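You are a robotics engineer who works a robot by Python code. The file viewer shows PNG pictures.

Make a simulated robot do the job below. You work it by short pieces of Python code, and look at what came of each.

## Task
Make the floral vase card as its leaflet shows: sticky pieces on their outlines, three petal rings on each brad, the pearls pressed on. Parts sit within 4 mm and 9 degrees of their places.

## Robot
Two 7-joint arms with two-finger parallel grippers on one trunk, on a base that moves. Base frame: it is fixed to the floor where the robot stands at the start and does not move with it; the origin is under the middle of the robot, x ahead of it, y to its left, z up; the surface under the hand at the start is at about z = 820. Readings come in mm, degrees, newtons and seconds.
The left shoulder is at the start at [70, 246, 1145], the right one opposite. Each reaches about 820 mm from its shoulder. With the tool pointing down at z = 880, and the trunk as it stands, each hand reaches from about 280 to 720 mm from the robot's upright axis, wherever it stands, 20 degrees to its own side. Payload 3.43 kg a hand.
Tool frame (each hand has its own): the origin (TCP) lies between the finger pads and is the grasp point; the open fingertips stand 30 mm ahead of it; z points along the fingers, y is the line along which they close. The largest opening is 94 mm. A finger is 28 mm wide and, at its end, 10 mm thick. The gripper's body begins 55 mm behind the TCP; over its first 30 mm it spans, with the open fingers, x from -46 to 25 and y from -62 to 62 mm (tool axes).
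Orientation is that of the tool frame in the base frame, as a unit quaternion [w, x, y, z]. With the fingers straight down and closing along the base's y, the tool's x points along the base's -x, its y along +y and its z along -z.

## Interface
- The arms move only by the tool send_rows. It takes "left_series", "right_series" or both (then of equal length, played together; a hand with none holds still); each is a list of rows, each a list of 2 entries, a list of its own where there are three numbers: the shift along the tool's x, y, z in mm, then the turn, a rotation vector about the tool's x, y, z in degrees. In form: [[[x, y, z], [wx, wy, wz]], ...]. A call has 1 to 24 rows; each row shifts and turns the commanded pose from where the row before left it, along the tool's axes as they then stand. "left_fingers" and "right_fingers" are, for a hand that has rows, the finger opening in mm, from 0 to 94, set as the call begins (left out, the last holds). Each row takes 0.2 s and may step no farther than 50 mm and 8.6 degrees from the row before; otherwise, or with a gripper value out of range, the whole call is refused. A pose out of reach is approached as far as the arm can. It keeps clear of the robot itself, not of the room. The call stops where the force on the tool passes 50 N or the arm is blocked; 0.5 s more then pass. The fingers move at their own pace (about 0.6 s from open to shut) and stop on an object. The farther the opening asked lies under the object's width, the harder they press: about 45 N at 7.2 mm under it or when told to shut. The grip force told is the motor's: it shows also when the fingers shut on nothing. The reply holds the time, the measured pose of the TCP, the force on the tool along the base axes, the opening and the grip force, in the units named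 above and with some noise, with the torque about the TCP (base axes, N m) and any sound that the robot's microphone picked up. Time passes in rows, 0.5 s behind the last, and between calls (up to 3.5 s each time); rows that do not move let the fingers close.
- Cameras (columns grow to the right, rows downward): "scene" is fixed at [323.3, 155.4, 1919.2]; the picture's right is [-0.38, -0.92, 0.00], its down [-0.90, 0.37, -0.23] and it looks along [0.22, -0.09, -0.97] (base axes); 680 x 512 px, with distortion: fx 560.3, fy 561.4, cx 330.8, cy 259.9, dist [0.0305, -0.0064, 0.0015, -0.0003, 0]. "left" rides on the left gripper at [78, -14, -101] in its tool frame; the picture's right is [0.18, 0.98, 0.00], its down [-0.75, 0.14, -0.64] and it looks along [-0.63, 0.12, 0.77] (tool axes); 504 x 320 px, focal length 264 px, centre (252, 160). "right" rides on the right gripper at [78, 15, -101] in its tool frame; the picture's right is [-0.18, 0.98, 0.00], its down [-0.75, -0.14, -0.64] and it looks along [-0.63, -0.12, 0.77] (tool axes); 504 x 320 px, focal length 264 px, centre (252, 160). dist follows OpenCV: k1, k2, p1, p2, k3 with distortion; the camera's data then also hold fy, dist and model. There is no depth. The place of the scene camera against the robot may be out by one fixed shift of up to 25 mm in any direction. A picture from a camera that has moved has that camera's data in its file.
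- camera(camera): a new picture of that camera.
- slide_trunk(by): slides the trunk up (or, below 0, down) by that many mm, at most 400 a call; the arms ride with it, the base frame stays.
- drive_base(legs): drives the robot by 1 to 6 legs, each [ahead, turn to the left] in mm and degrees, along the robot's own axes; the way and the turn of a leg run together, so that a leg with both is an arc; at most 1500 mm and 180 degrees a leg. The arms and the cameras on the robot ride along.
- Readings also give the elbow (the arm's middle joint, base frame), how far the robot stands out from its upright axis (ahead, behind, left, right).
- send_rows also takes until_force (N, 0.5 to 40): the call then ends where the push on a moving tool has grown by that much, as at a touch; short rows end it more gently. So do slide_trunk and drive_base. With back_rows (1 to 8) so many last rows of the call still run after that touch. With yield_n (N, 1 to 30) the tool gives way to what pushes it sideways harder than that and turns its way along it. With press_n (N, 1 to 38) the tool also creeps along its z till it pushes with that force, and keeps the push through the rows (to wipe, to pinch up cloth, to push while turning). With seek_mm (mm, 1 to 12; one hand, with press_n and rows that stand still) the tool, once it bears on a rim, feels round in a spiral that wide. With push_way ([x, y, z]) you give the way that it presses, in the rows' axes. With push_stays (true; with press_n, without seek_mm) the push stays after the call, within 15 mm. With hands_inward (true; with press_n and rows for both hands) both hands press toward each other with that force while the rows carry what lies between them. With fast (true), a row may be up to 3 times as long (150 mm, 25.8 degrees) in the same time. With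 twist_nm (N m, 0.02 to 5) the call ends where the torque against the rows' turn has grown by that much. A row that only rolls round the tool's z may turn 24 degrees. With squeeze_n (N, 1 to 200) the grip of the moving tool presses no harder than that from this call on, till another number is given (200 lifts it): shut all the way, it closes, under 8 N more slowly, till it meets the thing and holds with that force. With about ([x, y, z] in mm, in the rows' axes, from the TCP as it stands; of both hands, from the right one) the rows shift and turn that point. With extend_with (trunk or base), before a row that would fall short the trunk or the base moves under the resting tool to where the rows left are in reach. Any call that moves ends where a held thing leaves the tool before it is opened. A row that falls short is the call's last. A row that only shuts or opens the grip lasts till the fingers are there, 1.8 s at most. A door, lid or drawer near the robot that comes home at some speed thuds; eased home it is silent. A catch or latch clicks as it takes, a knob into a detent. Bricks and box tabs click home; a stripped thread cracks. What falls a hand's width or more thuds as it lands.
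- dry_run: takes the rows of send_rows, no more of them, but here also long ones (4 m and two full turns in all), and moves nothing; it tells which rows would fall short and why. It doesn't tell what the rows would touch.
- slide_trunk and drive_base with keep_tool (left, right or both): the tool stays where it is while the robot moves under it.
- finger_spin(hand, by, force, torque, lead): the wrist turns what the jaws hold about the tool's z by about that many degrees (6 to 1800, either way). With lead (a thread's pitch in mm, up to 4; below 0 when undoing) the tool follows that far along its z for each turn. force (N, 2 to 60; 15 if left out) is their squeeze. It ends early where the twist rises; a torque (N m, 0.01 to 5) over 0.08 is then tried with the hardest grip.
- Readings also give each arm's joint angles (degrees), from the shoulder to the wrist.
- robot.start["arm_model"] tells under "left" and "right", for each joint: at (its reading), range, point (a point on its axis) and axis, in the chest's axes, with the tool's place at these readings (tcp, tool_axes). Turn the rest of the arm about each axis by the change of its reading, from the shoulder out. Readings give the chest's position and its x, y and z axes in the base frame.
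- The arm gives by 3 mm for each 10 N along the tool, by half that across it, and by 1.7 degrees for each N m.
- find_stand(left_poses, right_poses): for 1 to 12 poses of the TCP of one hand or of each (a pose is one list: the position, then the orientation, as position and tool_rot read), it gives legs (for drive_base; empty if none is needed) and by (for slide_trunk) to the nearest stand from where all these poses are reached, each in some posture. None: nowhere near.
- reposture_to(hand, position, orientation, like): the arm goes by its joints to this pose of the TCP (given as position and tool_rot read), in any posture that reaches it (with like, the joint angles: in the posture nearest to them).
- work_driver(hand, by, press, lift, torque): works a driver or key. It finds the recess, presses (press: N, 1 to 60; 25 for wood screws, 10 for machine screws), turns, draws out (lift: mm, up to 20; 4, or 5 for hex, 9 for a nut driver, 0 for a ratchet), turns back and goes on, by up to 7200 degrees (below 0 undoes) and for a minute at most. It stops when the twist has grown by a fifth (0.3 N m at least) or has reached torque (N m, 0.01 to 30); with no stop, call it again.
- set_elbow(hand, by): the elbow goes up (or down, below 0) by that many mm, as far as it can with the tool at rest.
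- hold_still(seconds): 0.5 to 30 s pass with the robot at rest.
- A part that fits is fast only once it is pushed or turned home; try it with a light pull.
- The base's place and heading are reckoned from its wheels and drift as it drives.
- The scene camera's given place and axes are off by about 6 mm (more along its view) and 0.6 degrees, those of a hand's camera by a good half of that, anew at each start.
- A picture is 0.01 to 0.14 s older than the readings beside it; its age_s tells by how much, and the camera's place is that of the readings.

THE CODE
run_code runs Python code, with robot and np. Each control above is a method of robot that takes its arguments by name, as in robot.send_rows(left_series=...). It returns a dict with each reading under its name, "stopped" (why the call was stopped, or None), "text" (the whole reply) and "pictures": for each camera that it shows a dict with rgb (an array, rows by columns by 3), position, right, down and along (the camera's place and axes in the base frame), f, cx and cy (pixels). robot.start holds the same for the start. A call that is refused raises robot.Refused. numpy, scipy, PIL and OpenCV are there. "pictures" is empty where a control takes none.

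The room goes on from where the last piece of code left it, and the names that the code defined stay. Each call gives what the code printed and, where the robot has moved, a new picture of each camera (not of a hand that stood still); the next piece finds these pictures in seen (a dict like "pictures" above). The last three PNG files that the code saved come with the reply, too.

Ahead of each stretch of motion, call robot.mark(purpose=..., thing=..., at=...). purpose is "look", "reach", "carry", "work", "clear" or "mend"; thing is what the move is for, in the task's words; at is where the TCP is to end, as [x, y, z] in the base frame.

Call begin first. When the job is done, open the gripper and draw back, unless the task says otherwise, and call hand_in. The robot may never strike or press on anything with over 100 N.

Request:
begin()

```text
The code runs in /workdir/runs/start0.
t: 0.0
left_position: [563.2, 166.3, 1109.6]
left_tool_rot: [-0.001, 0.0, 1.0, 0.0]
left_force: [0.1, -0.4, -0.7]
left_torque: [-0.01, 0.01, 0.0]
left_gripper_width: 94.1
left_finger_force: 0.0
left_joint angles: [146.1, 8.2, 23.1, 78.0, 5.5, -87.3, 46.9]
left_elbow: [254.2, 273.8, 1366.5]
right_position: [352.9, -235.6, 1141.9]
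right_tool_rot: [0.001, -0.001, 1.0, 0.001]
right_force: [0.5, 0.2, -0.2]
right_torque: [-0.02, 0.02, -0.04]
right_gripper_width: 94.0
right_finger_force: 0.0
right_joint angles: [168.7, 57.7, 41.0, 125.7, -13.2, -110.6, 86.8]
right_elbow: [125.2, -479.5, 1308.1]
trunk travel left (down, up): [-725.0, 115.0]
robot x, y, heading: [0.9, 2.2, -0.0]
stands out: [623.0, 272.0, 344.0, 559.0]
chest position: [0.6, -1.0, 1143.0]
chest axes: [[1.0, 0.0, -0.0001], [0.0, 1.0, 0.0001], [0.0001, -0.0001, 1.0]]
at 0 s; pictures: scene, right, left
```

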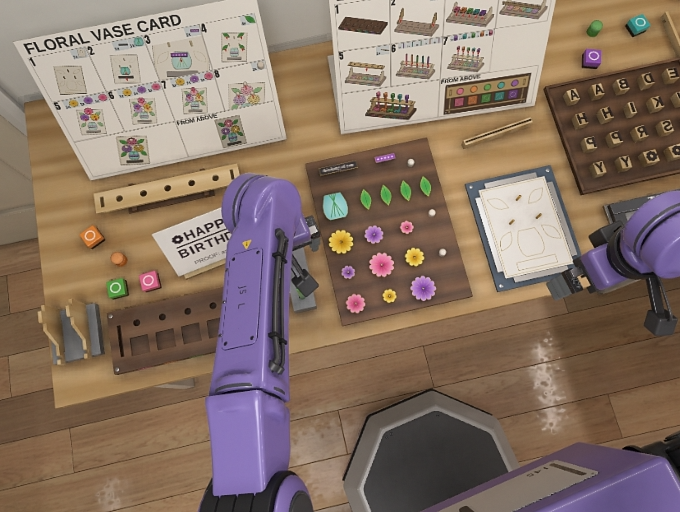

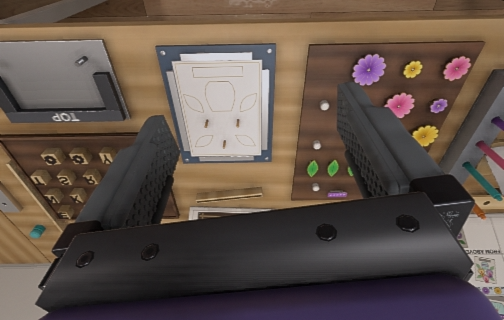

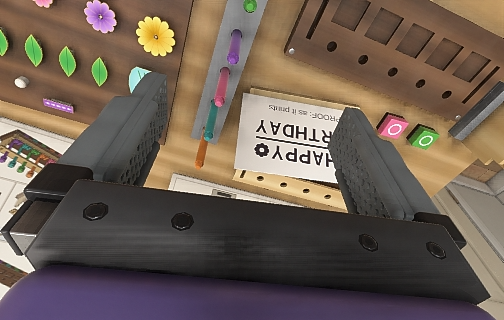

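```python
from PIL import Image
import cv2, json
print(robot.start.keys())
for k,p in robot.start['pictures'].items():
    print(k,{a:(b if a!='rgb' else b.shape) for a,b in p.items()})
def crop(p,box,s,name):
    im=Image.fromarray(p['rgb'] if isinstance(p,dict) else p).crop(box)
    im=im.resize((int(im.width*s),int(im.height*s)),Image.LANCZOS); im.save(name)
sc=robot.start['pictures']['scene']
crop(sc,(10,0,300,190),5,'a.png')
crop(sc,(295,130,485,335),6,'b.png')
crop(sc,(455,155,595,300),8,'c.png')
print(robot.start['arm_model'])
```

```text
dict_keys(['stopped', 'text', 't', 'left_position', 'left_tool_rot', 'left_force', 'left_torque', 'left_gripper_width', 'left_finger_force', 'left_joint angles', 'left_elbow', 'right_position', 'right_tool_rot', 'right_force', 'right_torque', 'right_gripper_width', 'right_finger_force', 'right_joint angles', 'right_elbow', 'trunk travel left (down, up)', 'robot x, y, heading', 'stands out', 'chest position', 'chest axes', 'pictures', 'arm_model'])
scene {'position': array([ 323.3,  155.4, 1919.2]), 'right': array([-0.3833, -0.9236,  0.    ]), 'down': array([-0.8981,  0.3727, -0.2334]), 'along': array([ 0.2155, -0.0894, -0.9724]), 'f': 560.3, 'cx': 330.8, 'cy': 259.9, 'fy': 561.4, 'dist': array([ 0.0305, -0.0064,  0.0015, -0.0003,  0.    ]), 'model': 'radial', 'age_s': 0.093, 'rgb': (512, 680, 3)}
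right {'position': array([ 275.3, -219.8, 1243.7]), 'right': array([0.1837, 0.9829, 0.0012]), 'down': array([ 0.7532, -0.1416,  0.6424]), 'along': array([ 0.6316, -0.1171, -0.7664]), 'f': 263.8, 'cx': 252.0, 'cy': 160.0, 'age_s': 0.036, 'rgb': (320, 504, 3)}
left {'position': array([ 484.5,  150.6, 1210.6]), 'right': array([-1.822e-01,  9.832e-01, -5.000e-04]), 'down': array([0.7533, 0.1399, 0.6426]), 'along': array([ 0.6319,  0.1167, -0.7662]), 'f': 263.8, 'cx': 252.0, 'cy': 160.0, 'age_s': 0.037, 'rgb': (320, 504, 3)}
{'left': {'at': [146.08, 8.21, 23.12, 77.99, 5.46, -87.27, 46.95], 'range': [[-66.0, 170.0], [-23.0, 147.0], [-147.0, 147.0], [2.0, 144.0], [-164.0, 164.0], [-164.0, 164.0], [-172.0, 172.0]], 'point': [[69.9, 177.2, 0.1], [69.9, 246.4, 0.1], [117.8, 258.8, 71.4], [253.3, 276.2, 224.0], [359.9, 245.2, 220.2], [562.8, 165.5, 155.3], [562.8, 165.5, 100.3]], 'axis': [[0.0, -1.0, 0.0001], [-0.8299, 0.0, 0.558], [-0.5522, -0.1428, -0.8214], [0.2526, 0.9102, -0.3281], [-0.892, 0.3505, 0.2855], [-0.633, -0.5911, 0.4999], [-0.0005, 0.0, 1.0]], 'slides': [False, False, False, False, False, False, False], 'tcp': [562.9, 165.5, -34.7], 'tool_axes': [[-1.0, 0.0, -0.0005], [0.0, 1.0, 0.0], [0.0005, 0.0, -1.0]]}, 'right': {'at': [168.66, 57.72, 41.0, 125.66, -13.18, -110.63, 86.83], 'range': [[-66.0, 170.0], [-23.0, 147.0], [-147.0, 147.0], [2.0, 144.0], [-164.0, 164.0], [-164.0, 164.0], [-172.0, 172.0]], 'point': [[69.9, -177.0, 0.1], [69.9, -246.2, 0.1], [79.0, -319.6, 45.6], [125.4, -480.6, 163.4], [209.9, -411.7, 184.6], [352.9, -234.8, 188.3], [353.0, -234.8, 133.3]], 'axis': [[0.0, -1.0, 0.0001], [0.9805, 0.0, -0.1966], [0.105, -0.8454, 0.5237], [-0.5179, 0.4031, 0.7546], [0.6286, 0.7776, 0.0161], [0.8656, -0.0462, -0.4986], [0.0019, 0.0011, -1.0]], 'slides': [False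, False, False, False, False, False, False], 'tcp': [353.3, -234.6, -1.7], 'tool_axes': [[-1.0, -0.0013, -0.0019], [-0.0013, 1.0, 0.0011], [0.0019, 0.0011, -1.0]]}}
at 0 s; pictures: a.png, b.png, c.png
```

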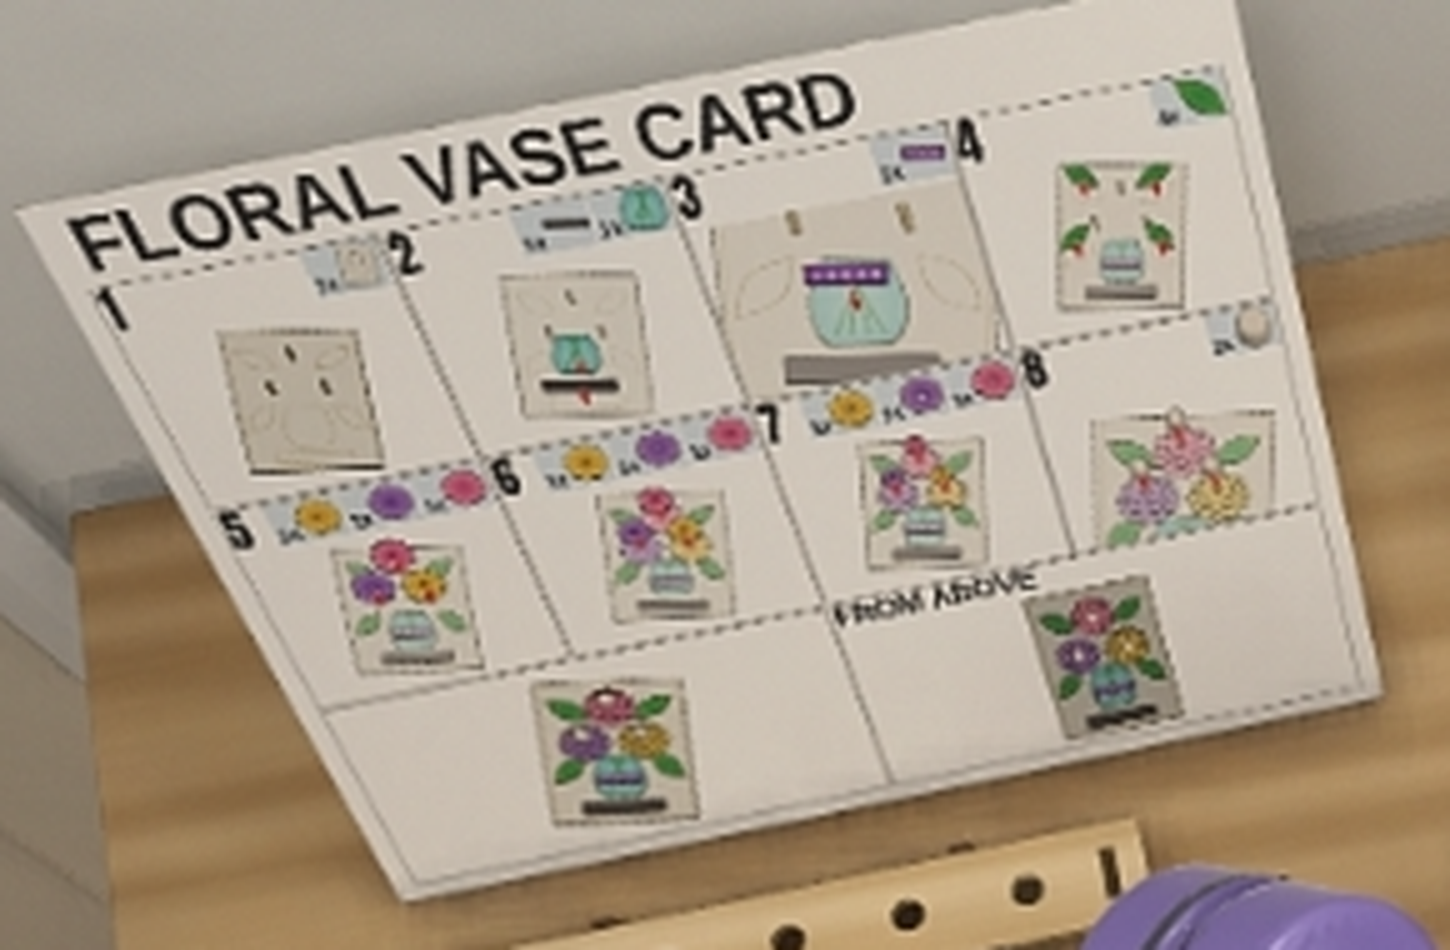

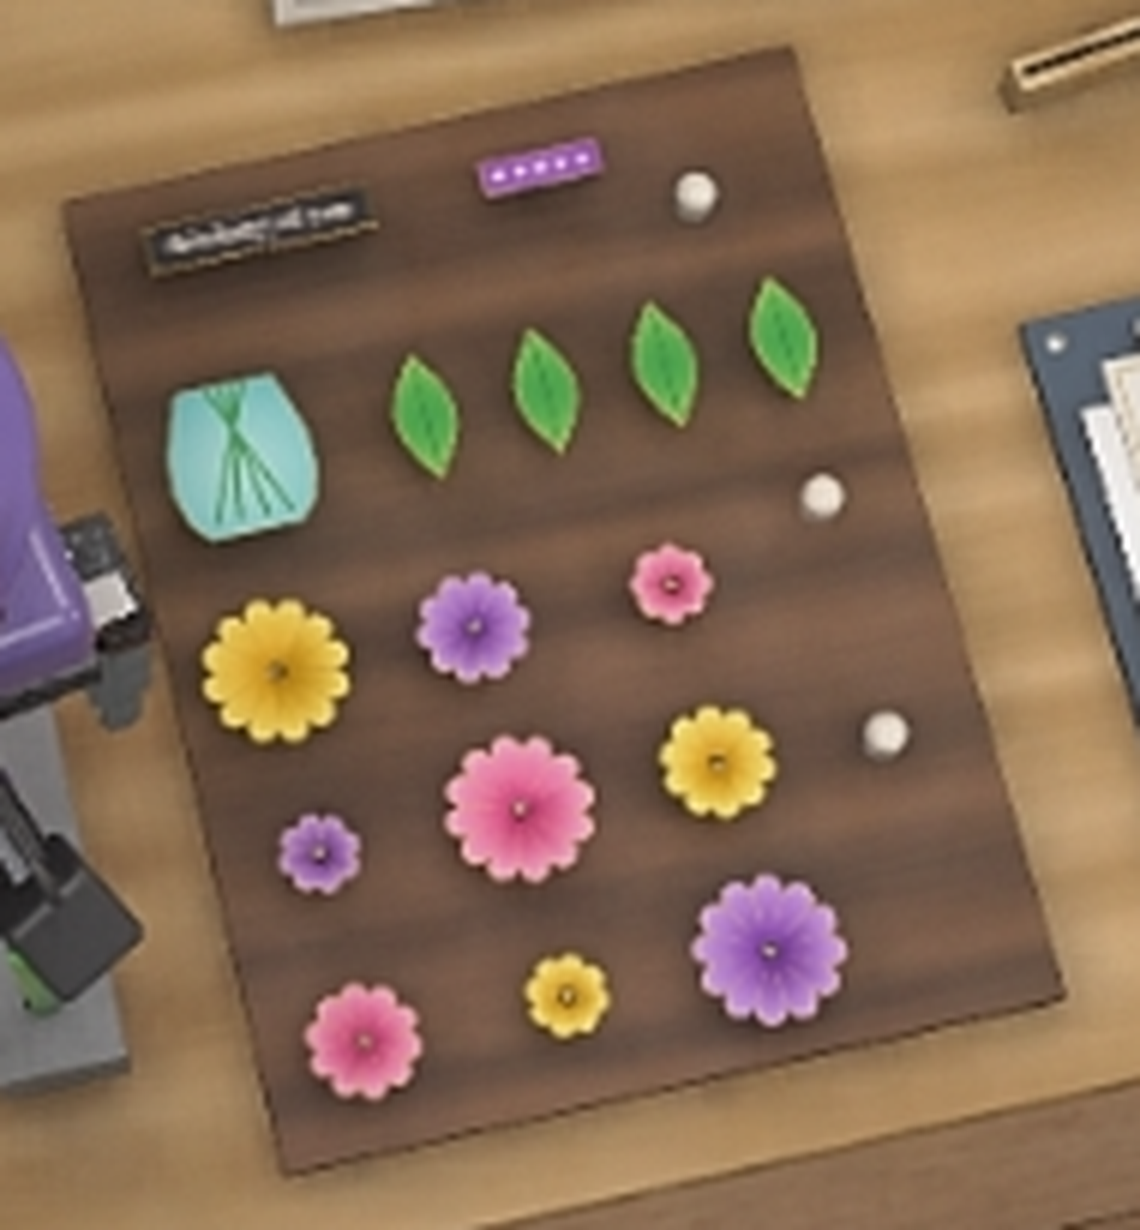

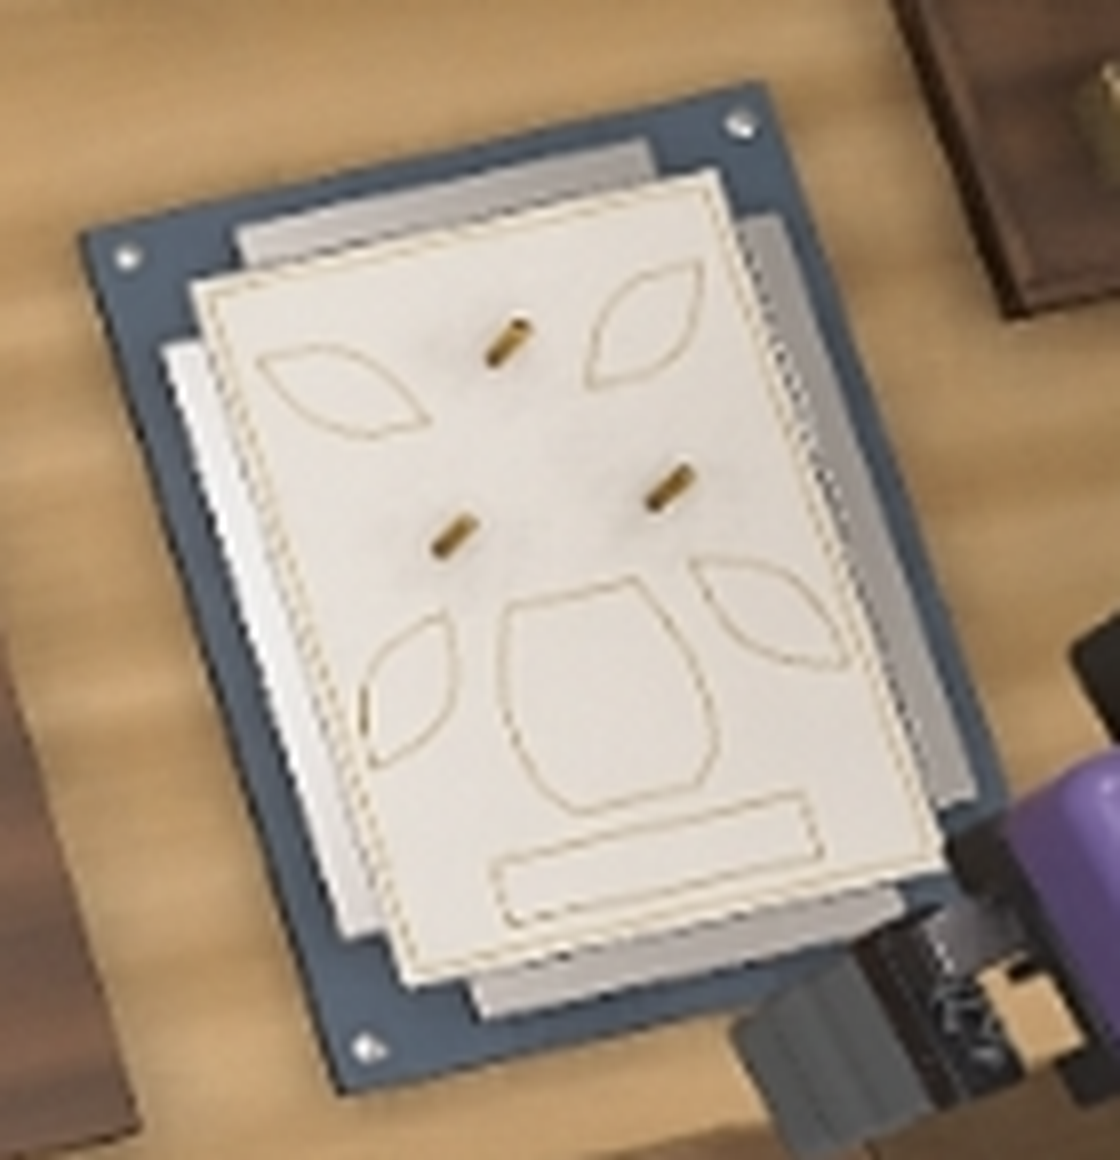

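```python
from scipy.spatial.transform import Rotation as Rot
def snap(cam,n=6):
    ps=[robot.camera(camera=cam)['pictures'][cam] for i in range(n)]
    p=dict(ps[-1]); p['rgb']=np.clip(np.mean([q['rgb'].astype(float) for q in ps],0)+.5,0,255).astype(np.uint8)
    for k in ('position','right','down','along'):
        p[k]=np.mean([q[k] for q in ps],0)
    return p
S0=snap('scene',12); R0=snap('right',8); L0=snap('left',8)
crop(S0,(60,25,180,115),12,'a.png')
crop(S0,(160,10,280,100),12,'b.png')
crop(S0,(100,75,280,175),8,'c.png')
r=robot.camera(camera='scene'); print(r['text'])
```

```text
taken
at 0 s; pictures: a.png, b.png, c.png
```

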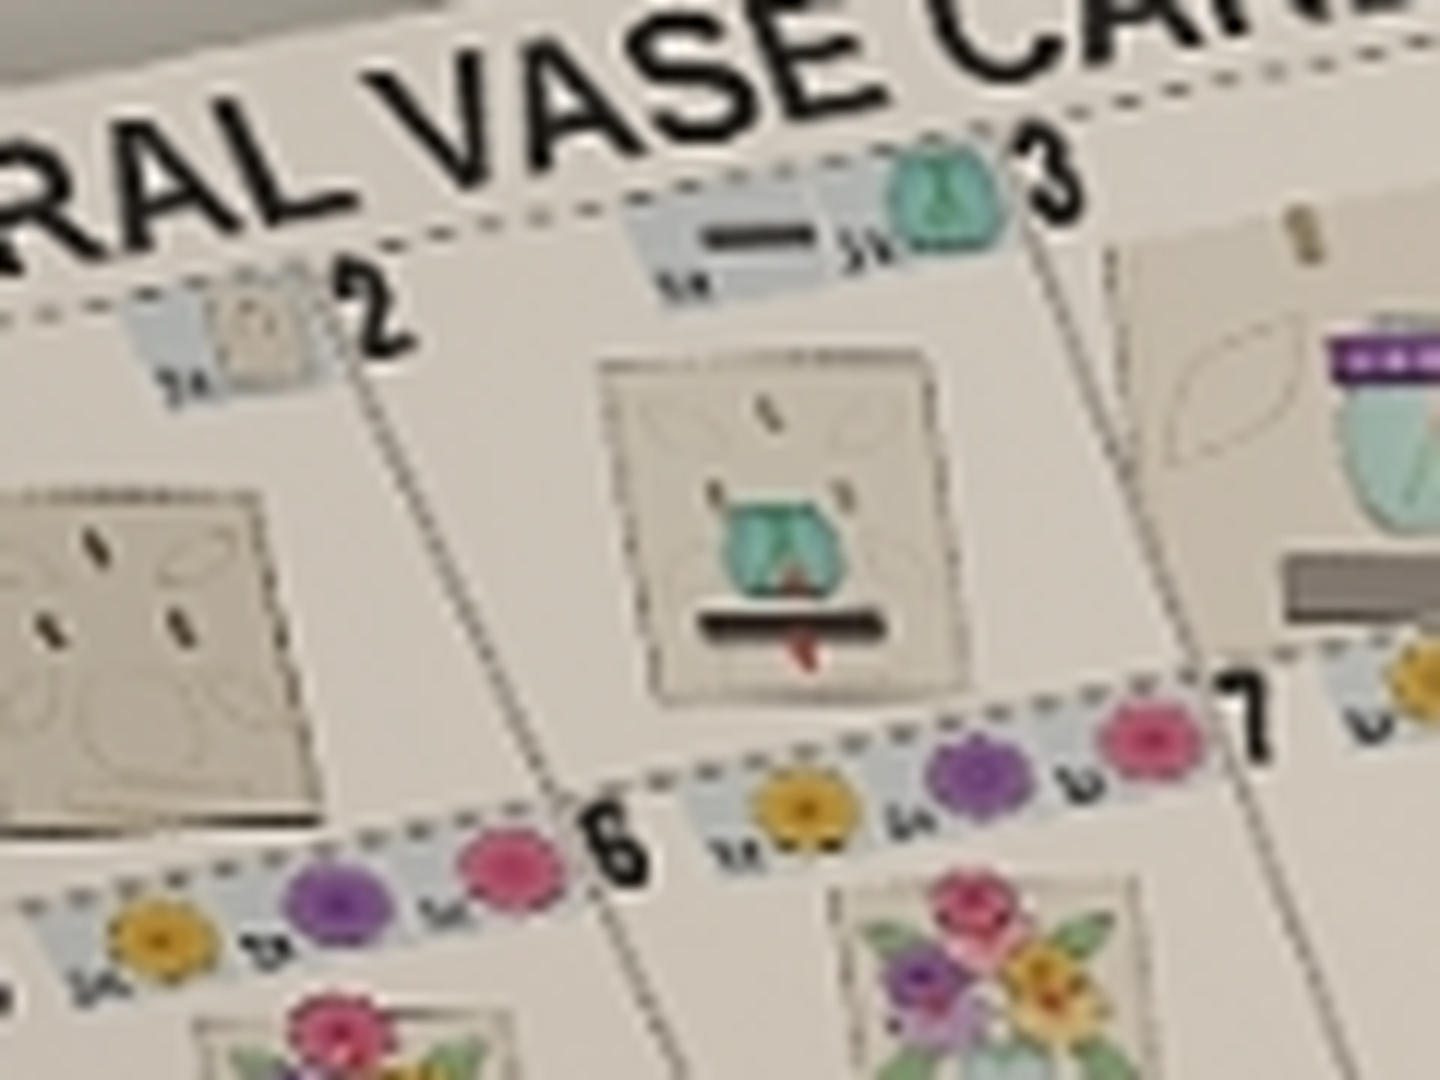

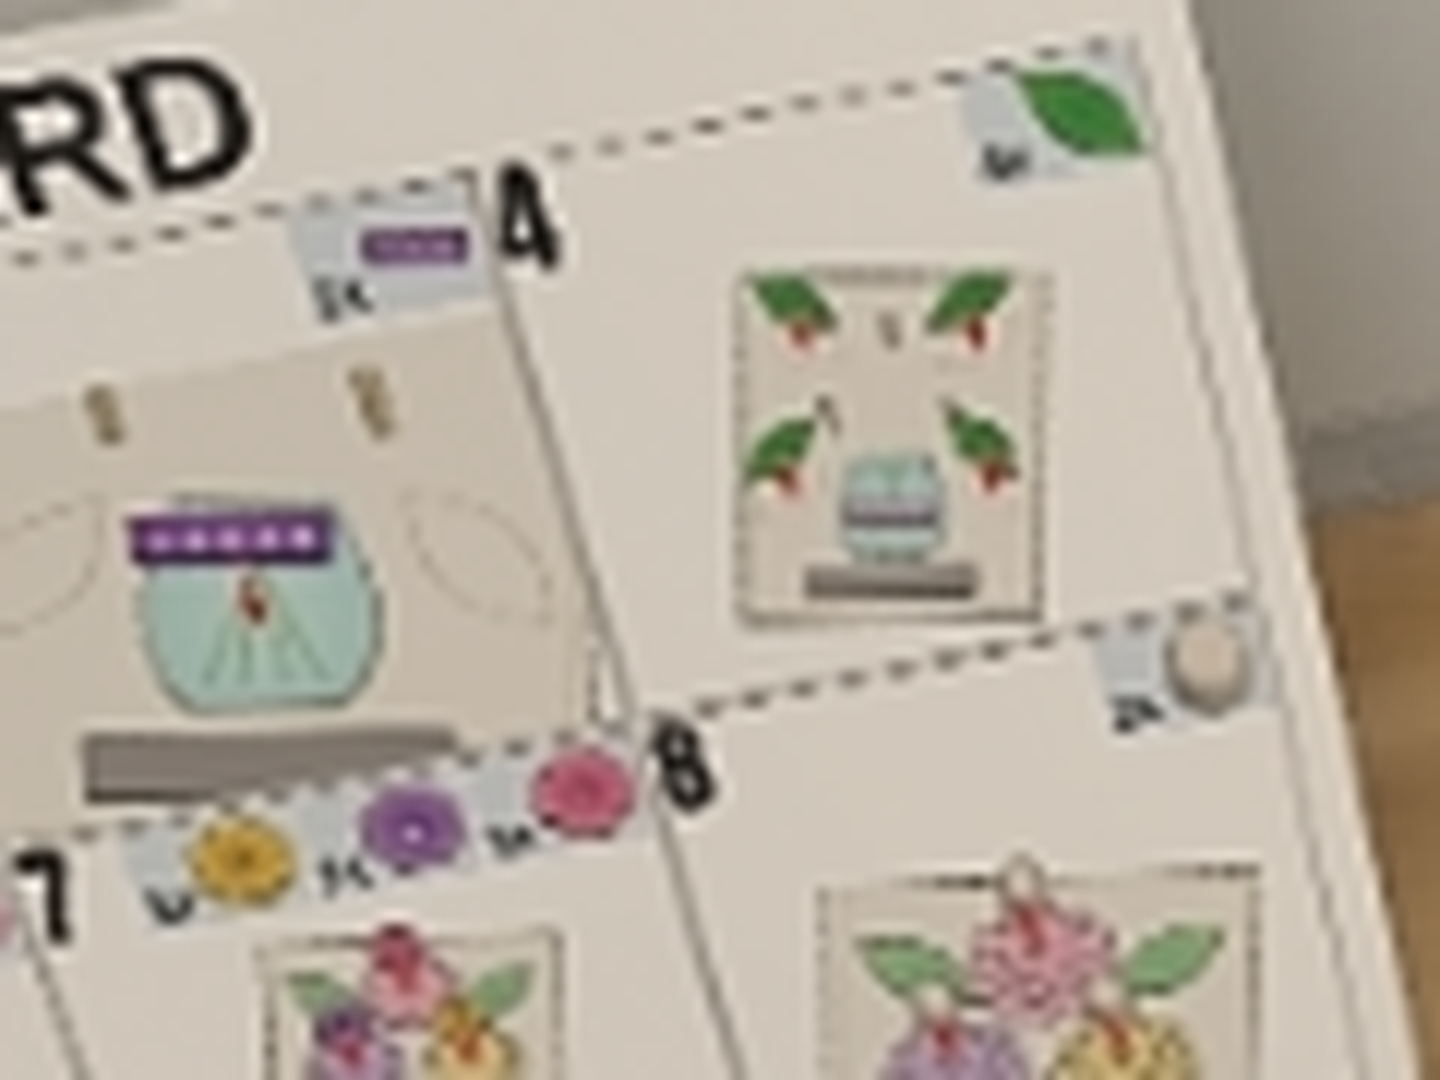

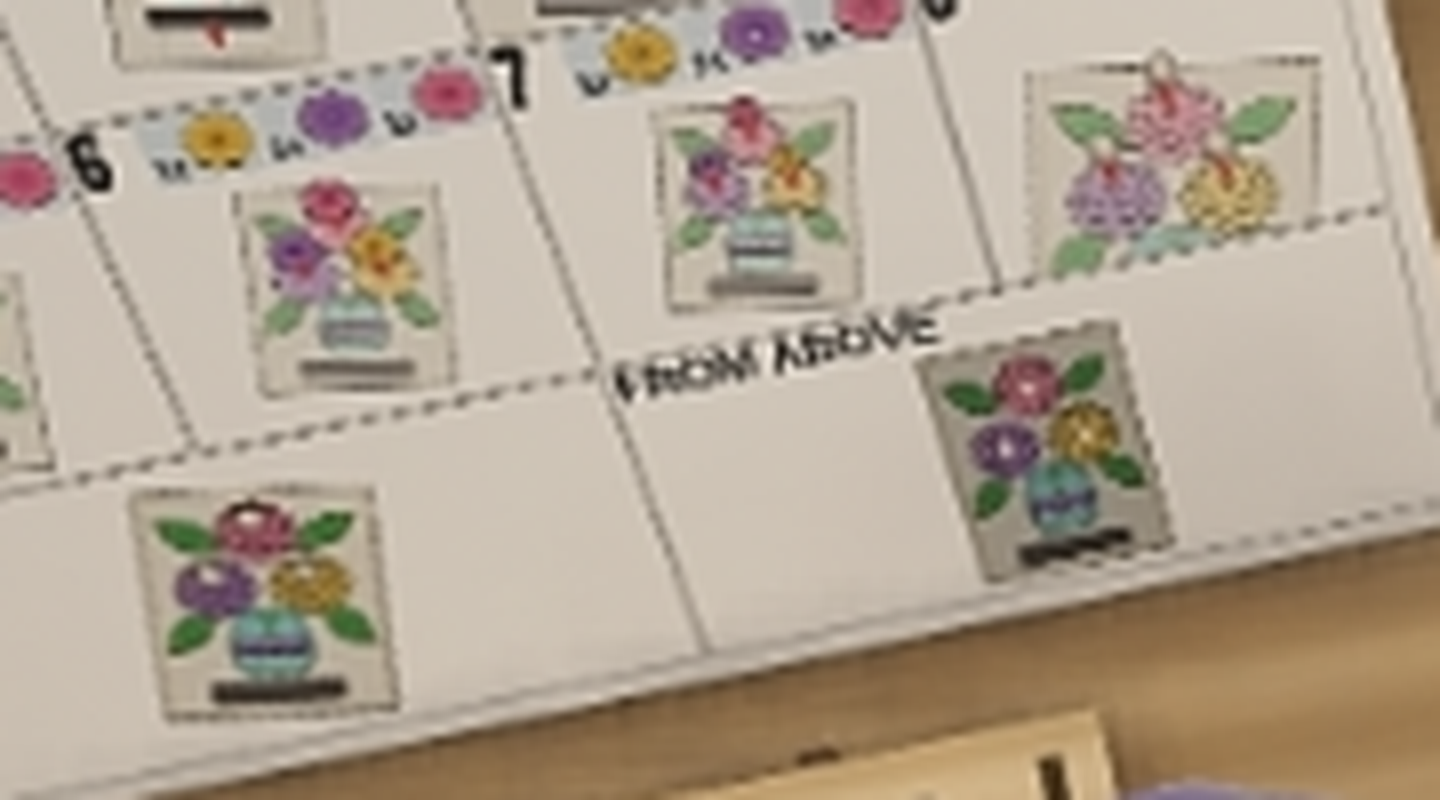

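```python
def proj(p,X):
    X=np.asarray(X,float); d=X-p['position']
    x=d@p['right']; y=d@p['down']; z=d@p['along']
    x=x/z; y=y/z
    if 'dist' in p:
        k1,k2,p1,p2,k3=p['dist']; r2=x*x+y*y
        g=1+k1*r2+k2*r2**2+k3*r2**3
        x,y=x*g+2*p1*x*y+p2*(r2+2*x*x), y*g+p1*(r2+2*y*y)+2*p2*x*y
    return np.stack([p['f']*x+p['cx'],p.get('fy',p['f'])*y+p['cy']],-1)
def ray(p,uv):
    uv=np.asarray(uv,float)
    x=(uv[...,0]-p['cx'])/p['f']; y=(uv[...,1]-p['cy'])/p.get('fy',p['f'])
    if 'dist' in p:
        k1,k2,p1,p2,k3=p['dist']; x0,y0=x,y
        for i in range(8):
            r2=x*x+y*y; g=1+k1*r2+k2*r2**2
            x,y=(x0-2*p1*x*y-p2*(r2+2*x*x))/g,(y0-p1*(r2+2*y*y)-2*p2*x*y)/g
    d=x[...,None]*p['right']+y[...,None]*p['down']+p['along']
    return d/np.linalg.norm(d,axis=-1,keepdims=True)
def onz(p,uv,z):
    d=ray(p,uv); t=(z-p['position'][2])/d[...,2]
    return p['position']+d*t[...,None]
def tri(obs):
    A=np.zeros((3,3));b=np.zeros(3)
    for p,uv in obs:
        d=ray(p,uv); M=np.eye(3)-np.outer(d,d); w=1/np.linalg.norm(p['position']-[450,-100,820])**2*p['f']**2
        A+=w*M;b+=w*M@p['position']
    X=np.linalg.solve(A,b)
    return X,[np.round(proj(p,X)-uv,1) for p,uv in obs]
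def rect(p,x0,x1,y0,y1,z,s=4,name=None,grid=20):
    # image up = +x, image left = +y
    xs=x1-(np.arange(int((x1-x0)*s))+.5)/s; ys=y1-(np.arange(int((y1-y0)*s))+.5)/s
    XX,YY=np.meshgrid(xs,ys,indexing='ij'); P=np.stack([XX,YY,np.full_like(XX,z)],-1)
    uv=proj(p,P).astype(np.float32)
    im=cv2.remap(p['rgb'],uv[...,0],uv[...,1],cv2.INTER_CUBIC)
    out=im.copy()
    if grid:
        for x in range(int(np.ceil(x0/grid)*grid),int(x1)+1,grid):
            v=int((x1-x)*s); cv2.line(out,(0,v),(12,v),(255,0,0),1); cv2.putText(out,str(x),(14,v+4),0,.4,(255,0,0),1)
            for y in range(int(np.ceil(y0/grid)*grid),int(y1)+1,grid):
                cv2.circle(out,(int((y1-y)*s),v),1,(255,0,0),-1)
        for y in range(int(np.ceil(y0/grid)*grid),int(y1)+1,grid):
            u=int((y1-y)*s); cv2.line(out,(u,0),(u,12),(255,0,0),1); cv2.putText(out,str(y),(u-14,24),0,.4,(255,0,0),1)
    if name: Image.fromarray(out).save(name)
    return out
rect(S0,280,800,-450,250,820,2,'a.png',50)
rect(R0,280,800,-450,250,820,2,'b.png',50)
rect(L0,280,800,-450,250,820,2,'c.png',50);
```

```text
at 0 s; pictures: a.png, b.png, c.png
```

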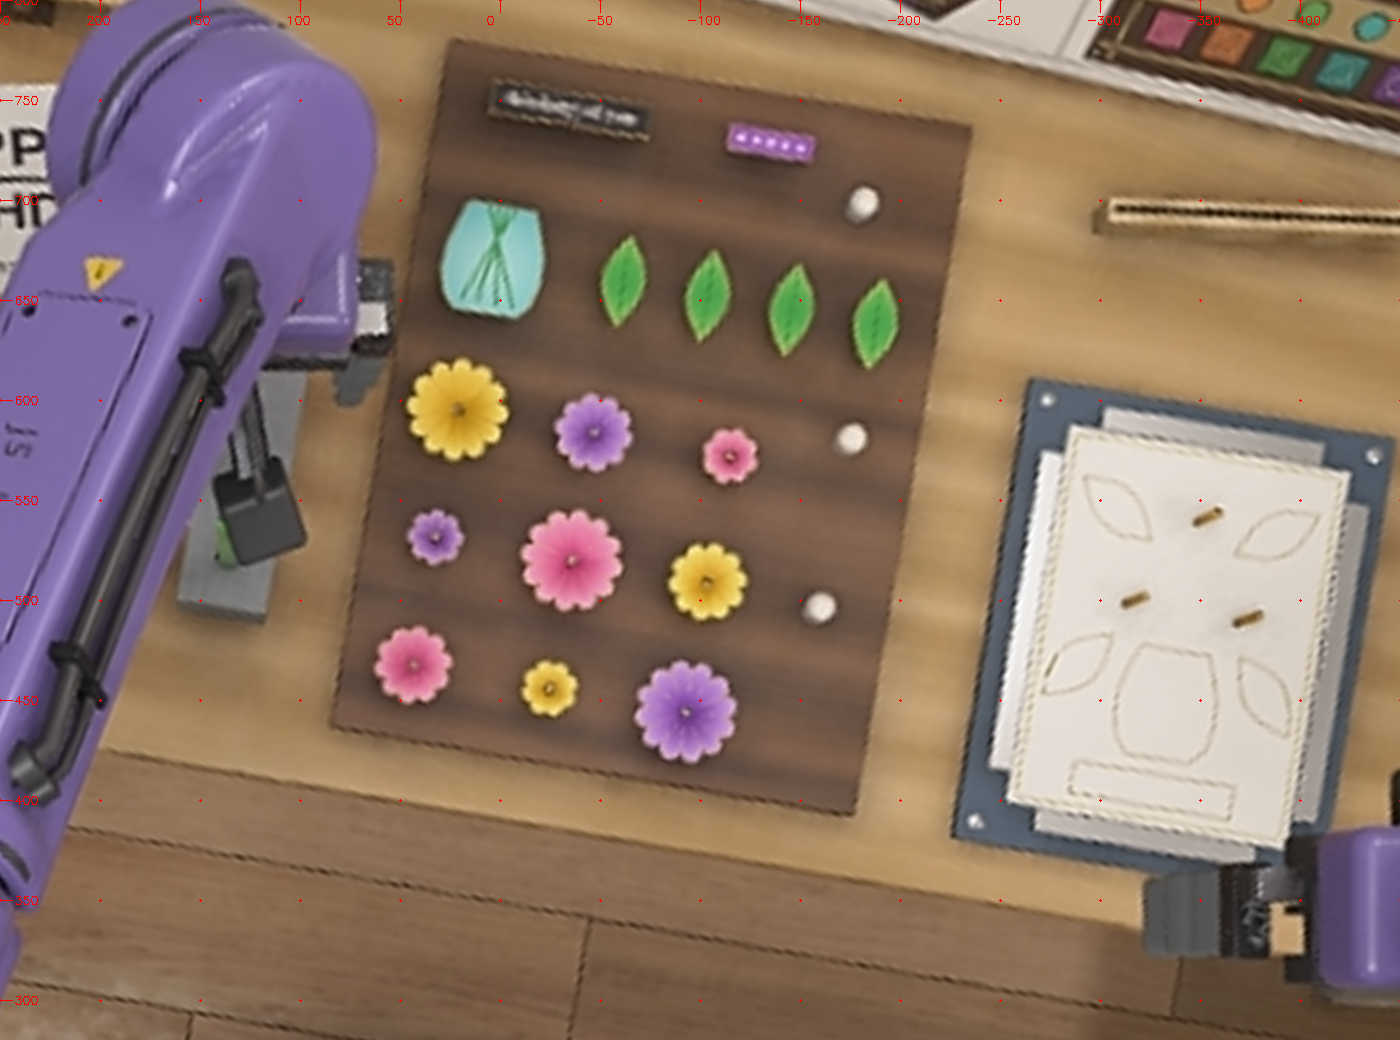

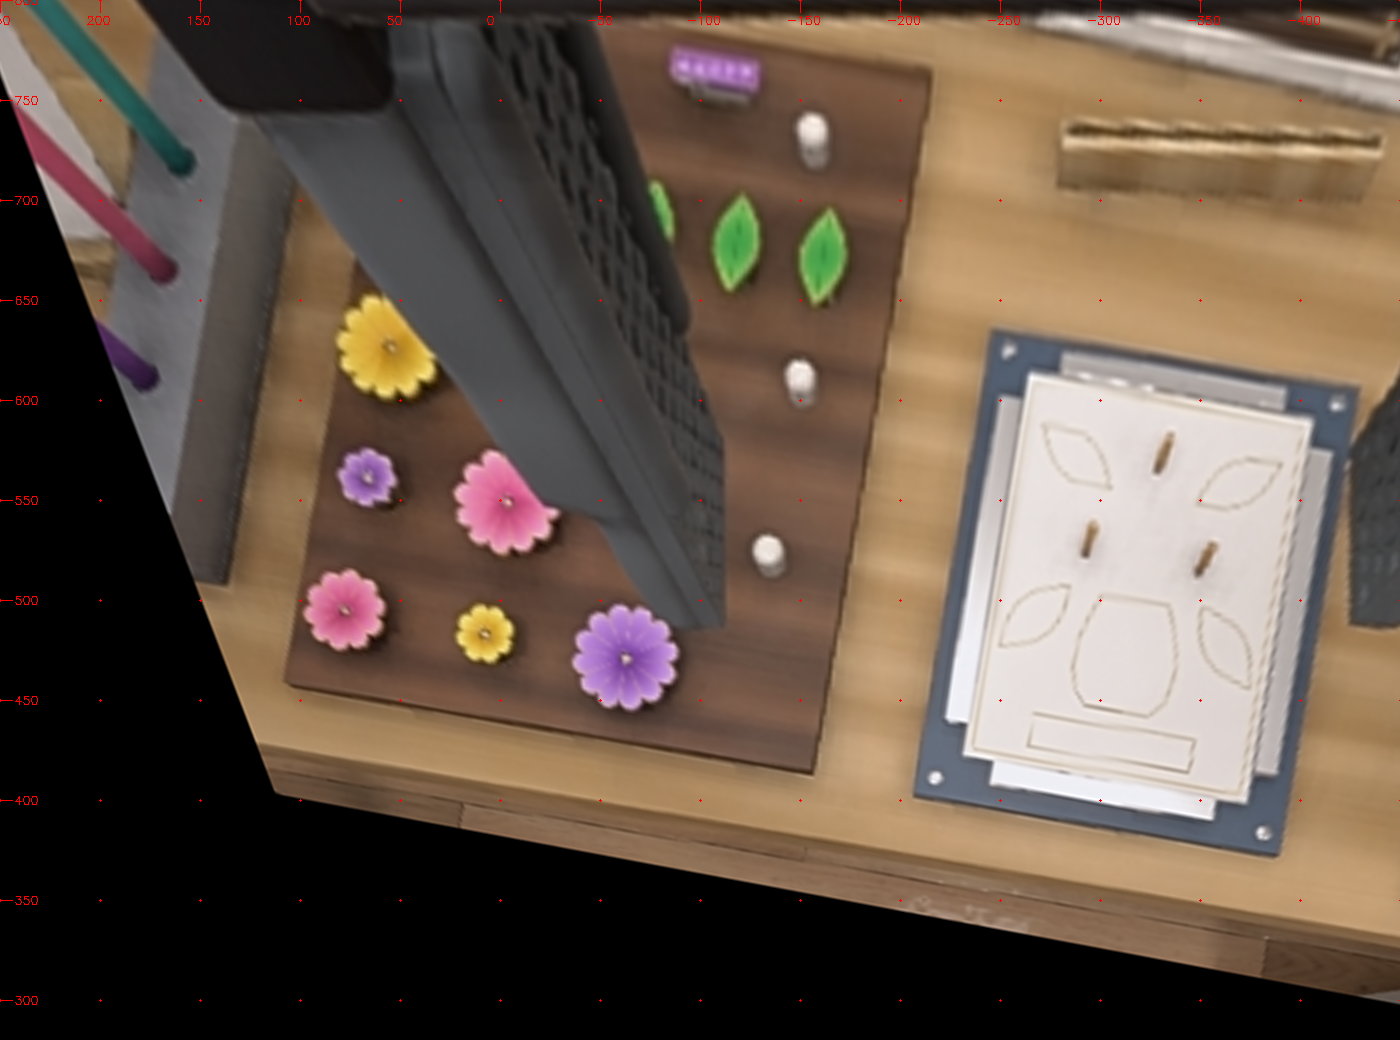

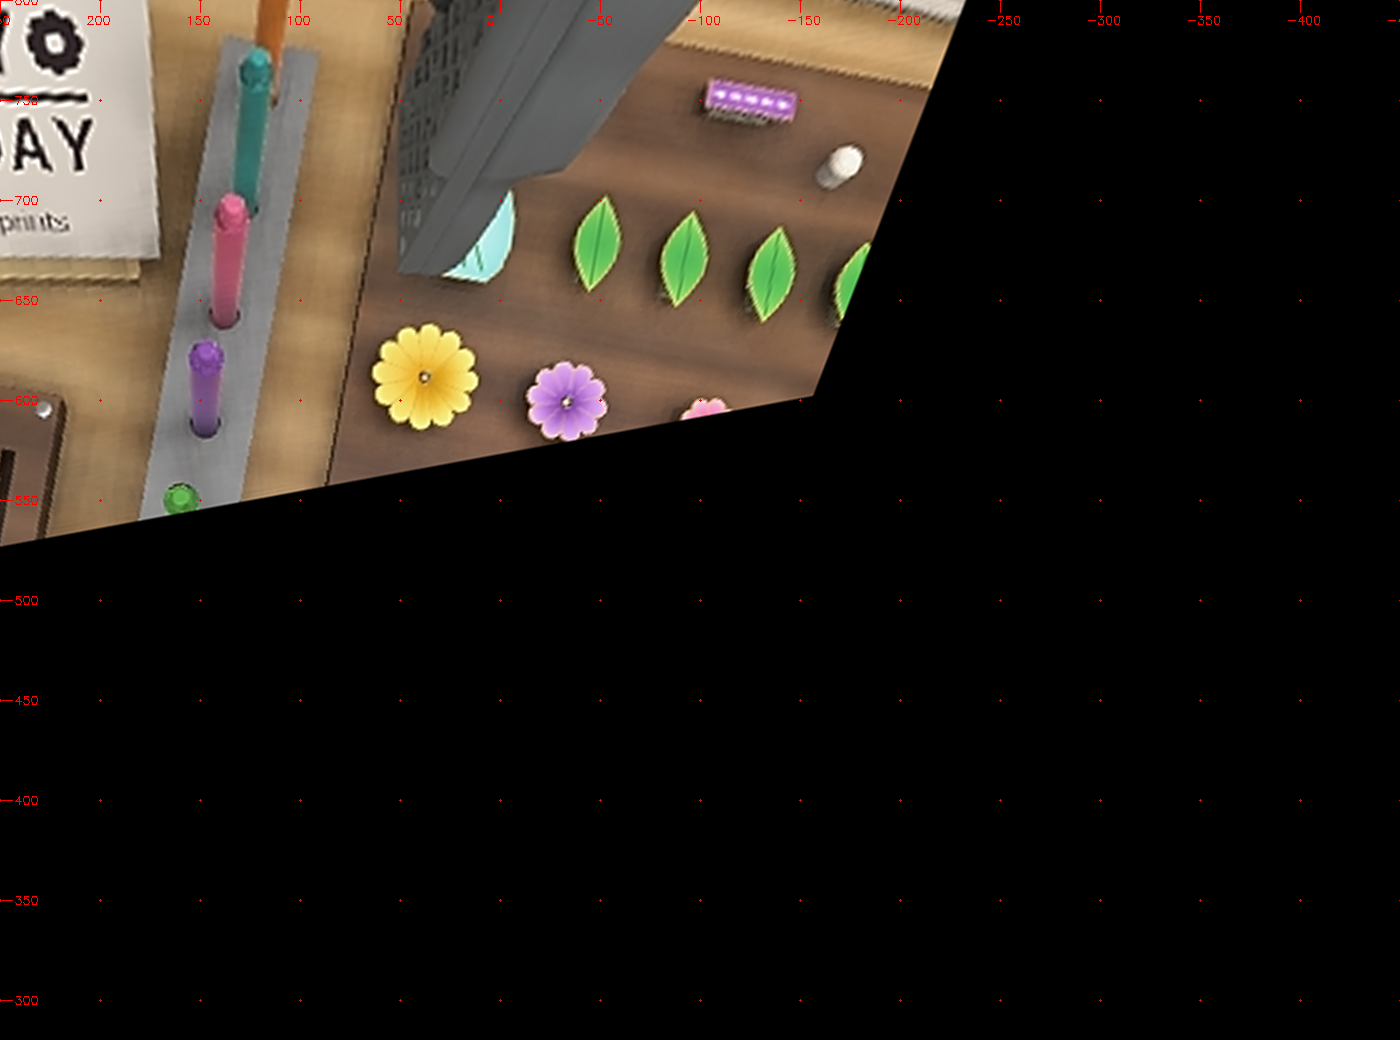

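```python
crop(R0,(290,35,504,210),7,'a.png')
crop(L0,(0,0,200,125),7,'b.png')
crop(R0,(145,35,290,175),8,'c.png')
```

```text
at 0 s; pictures: a.png, b.png, c.png
```

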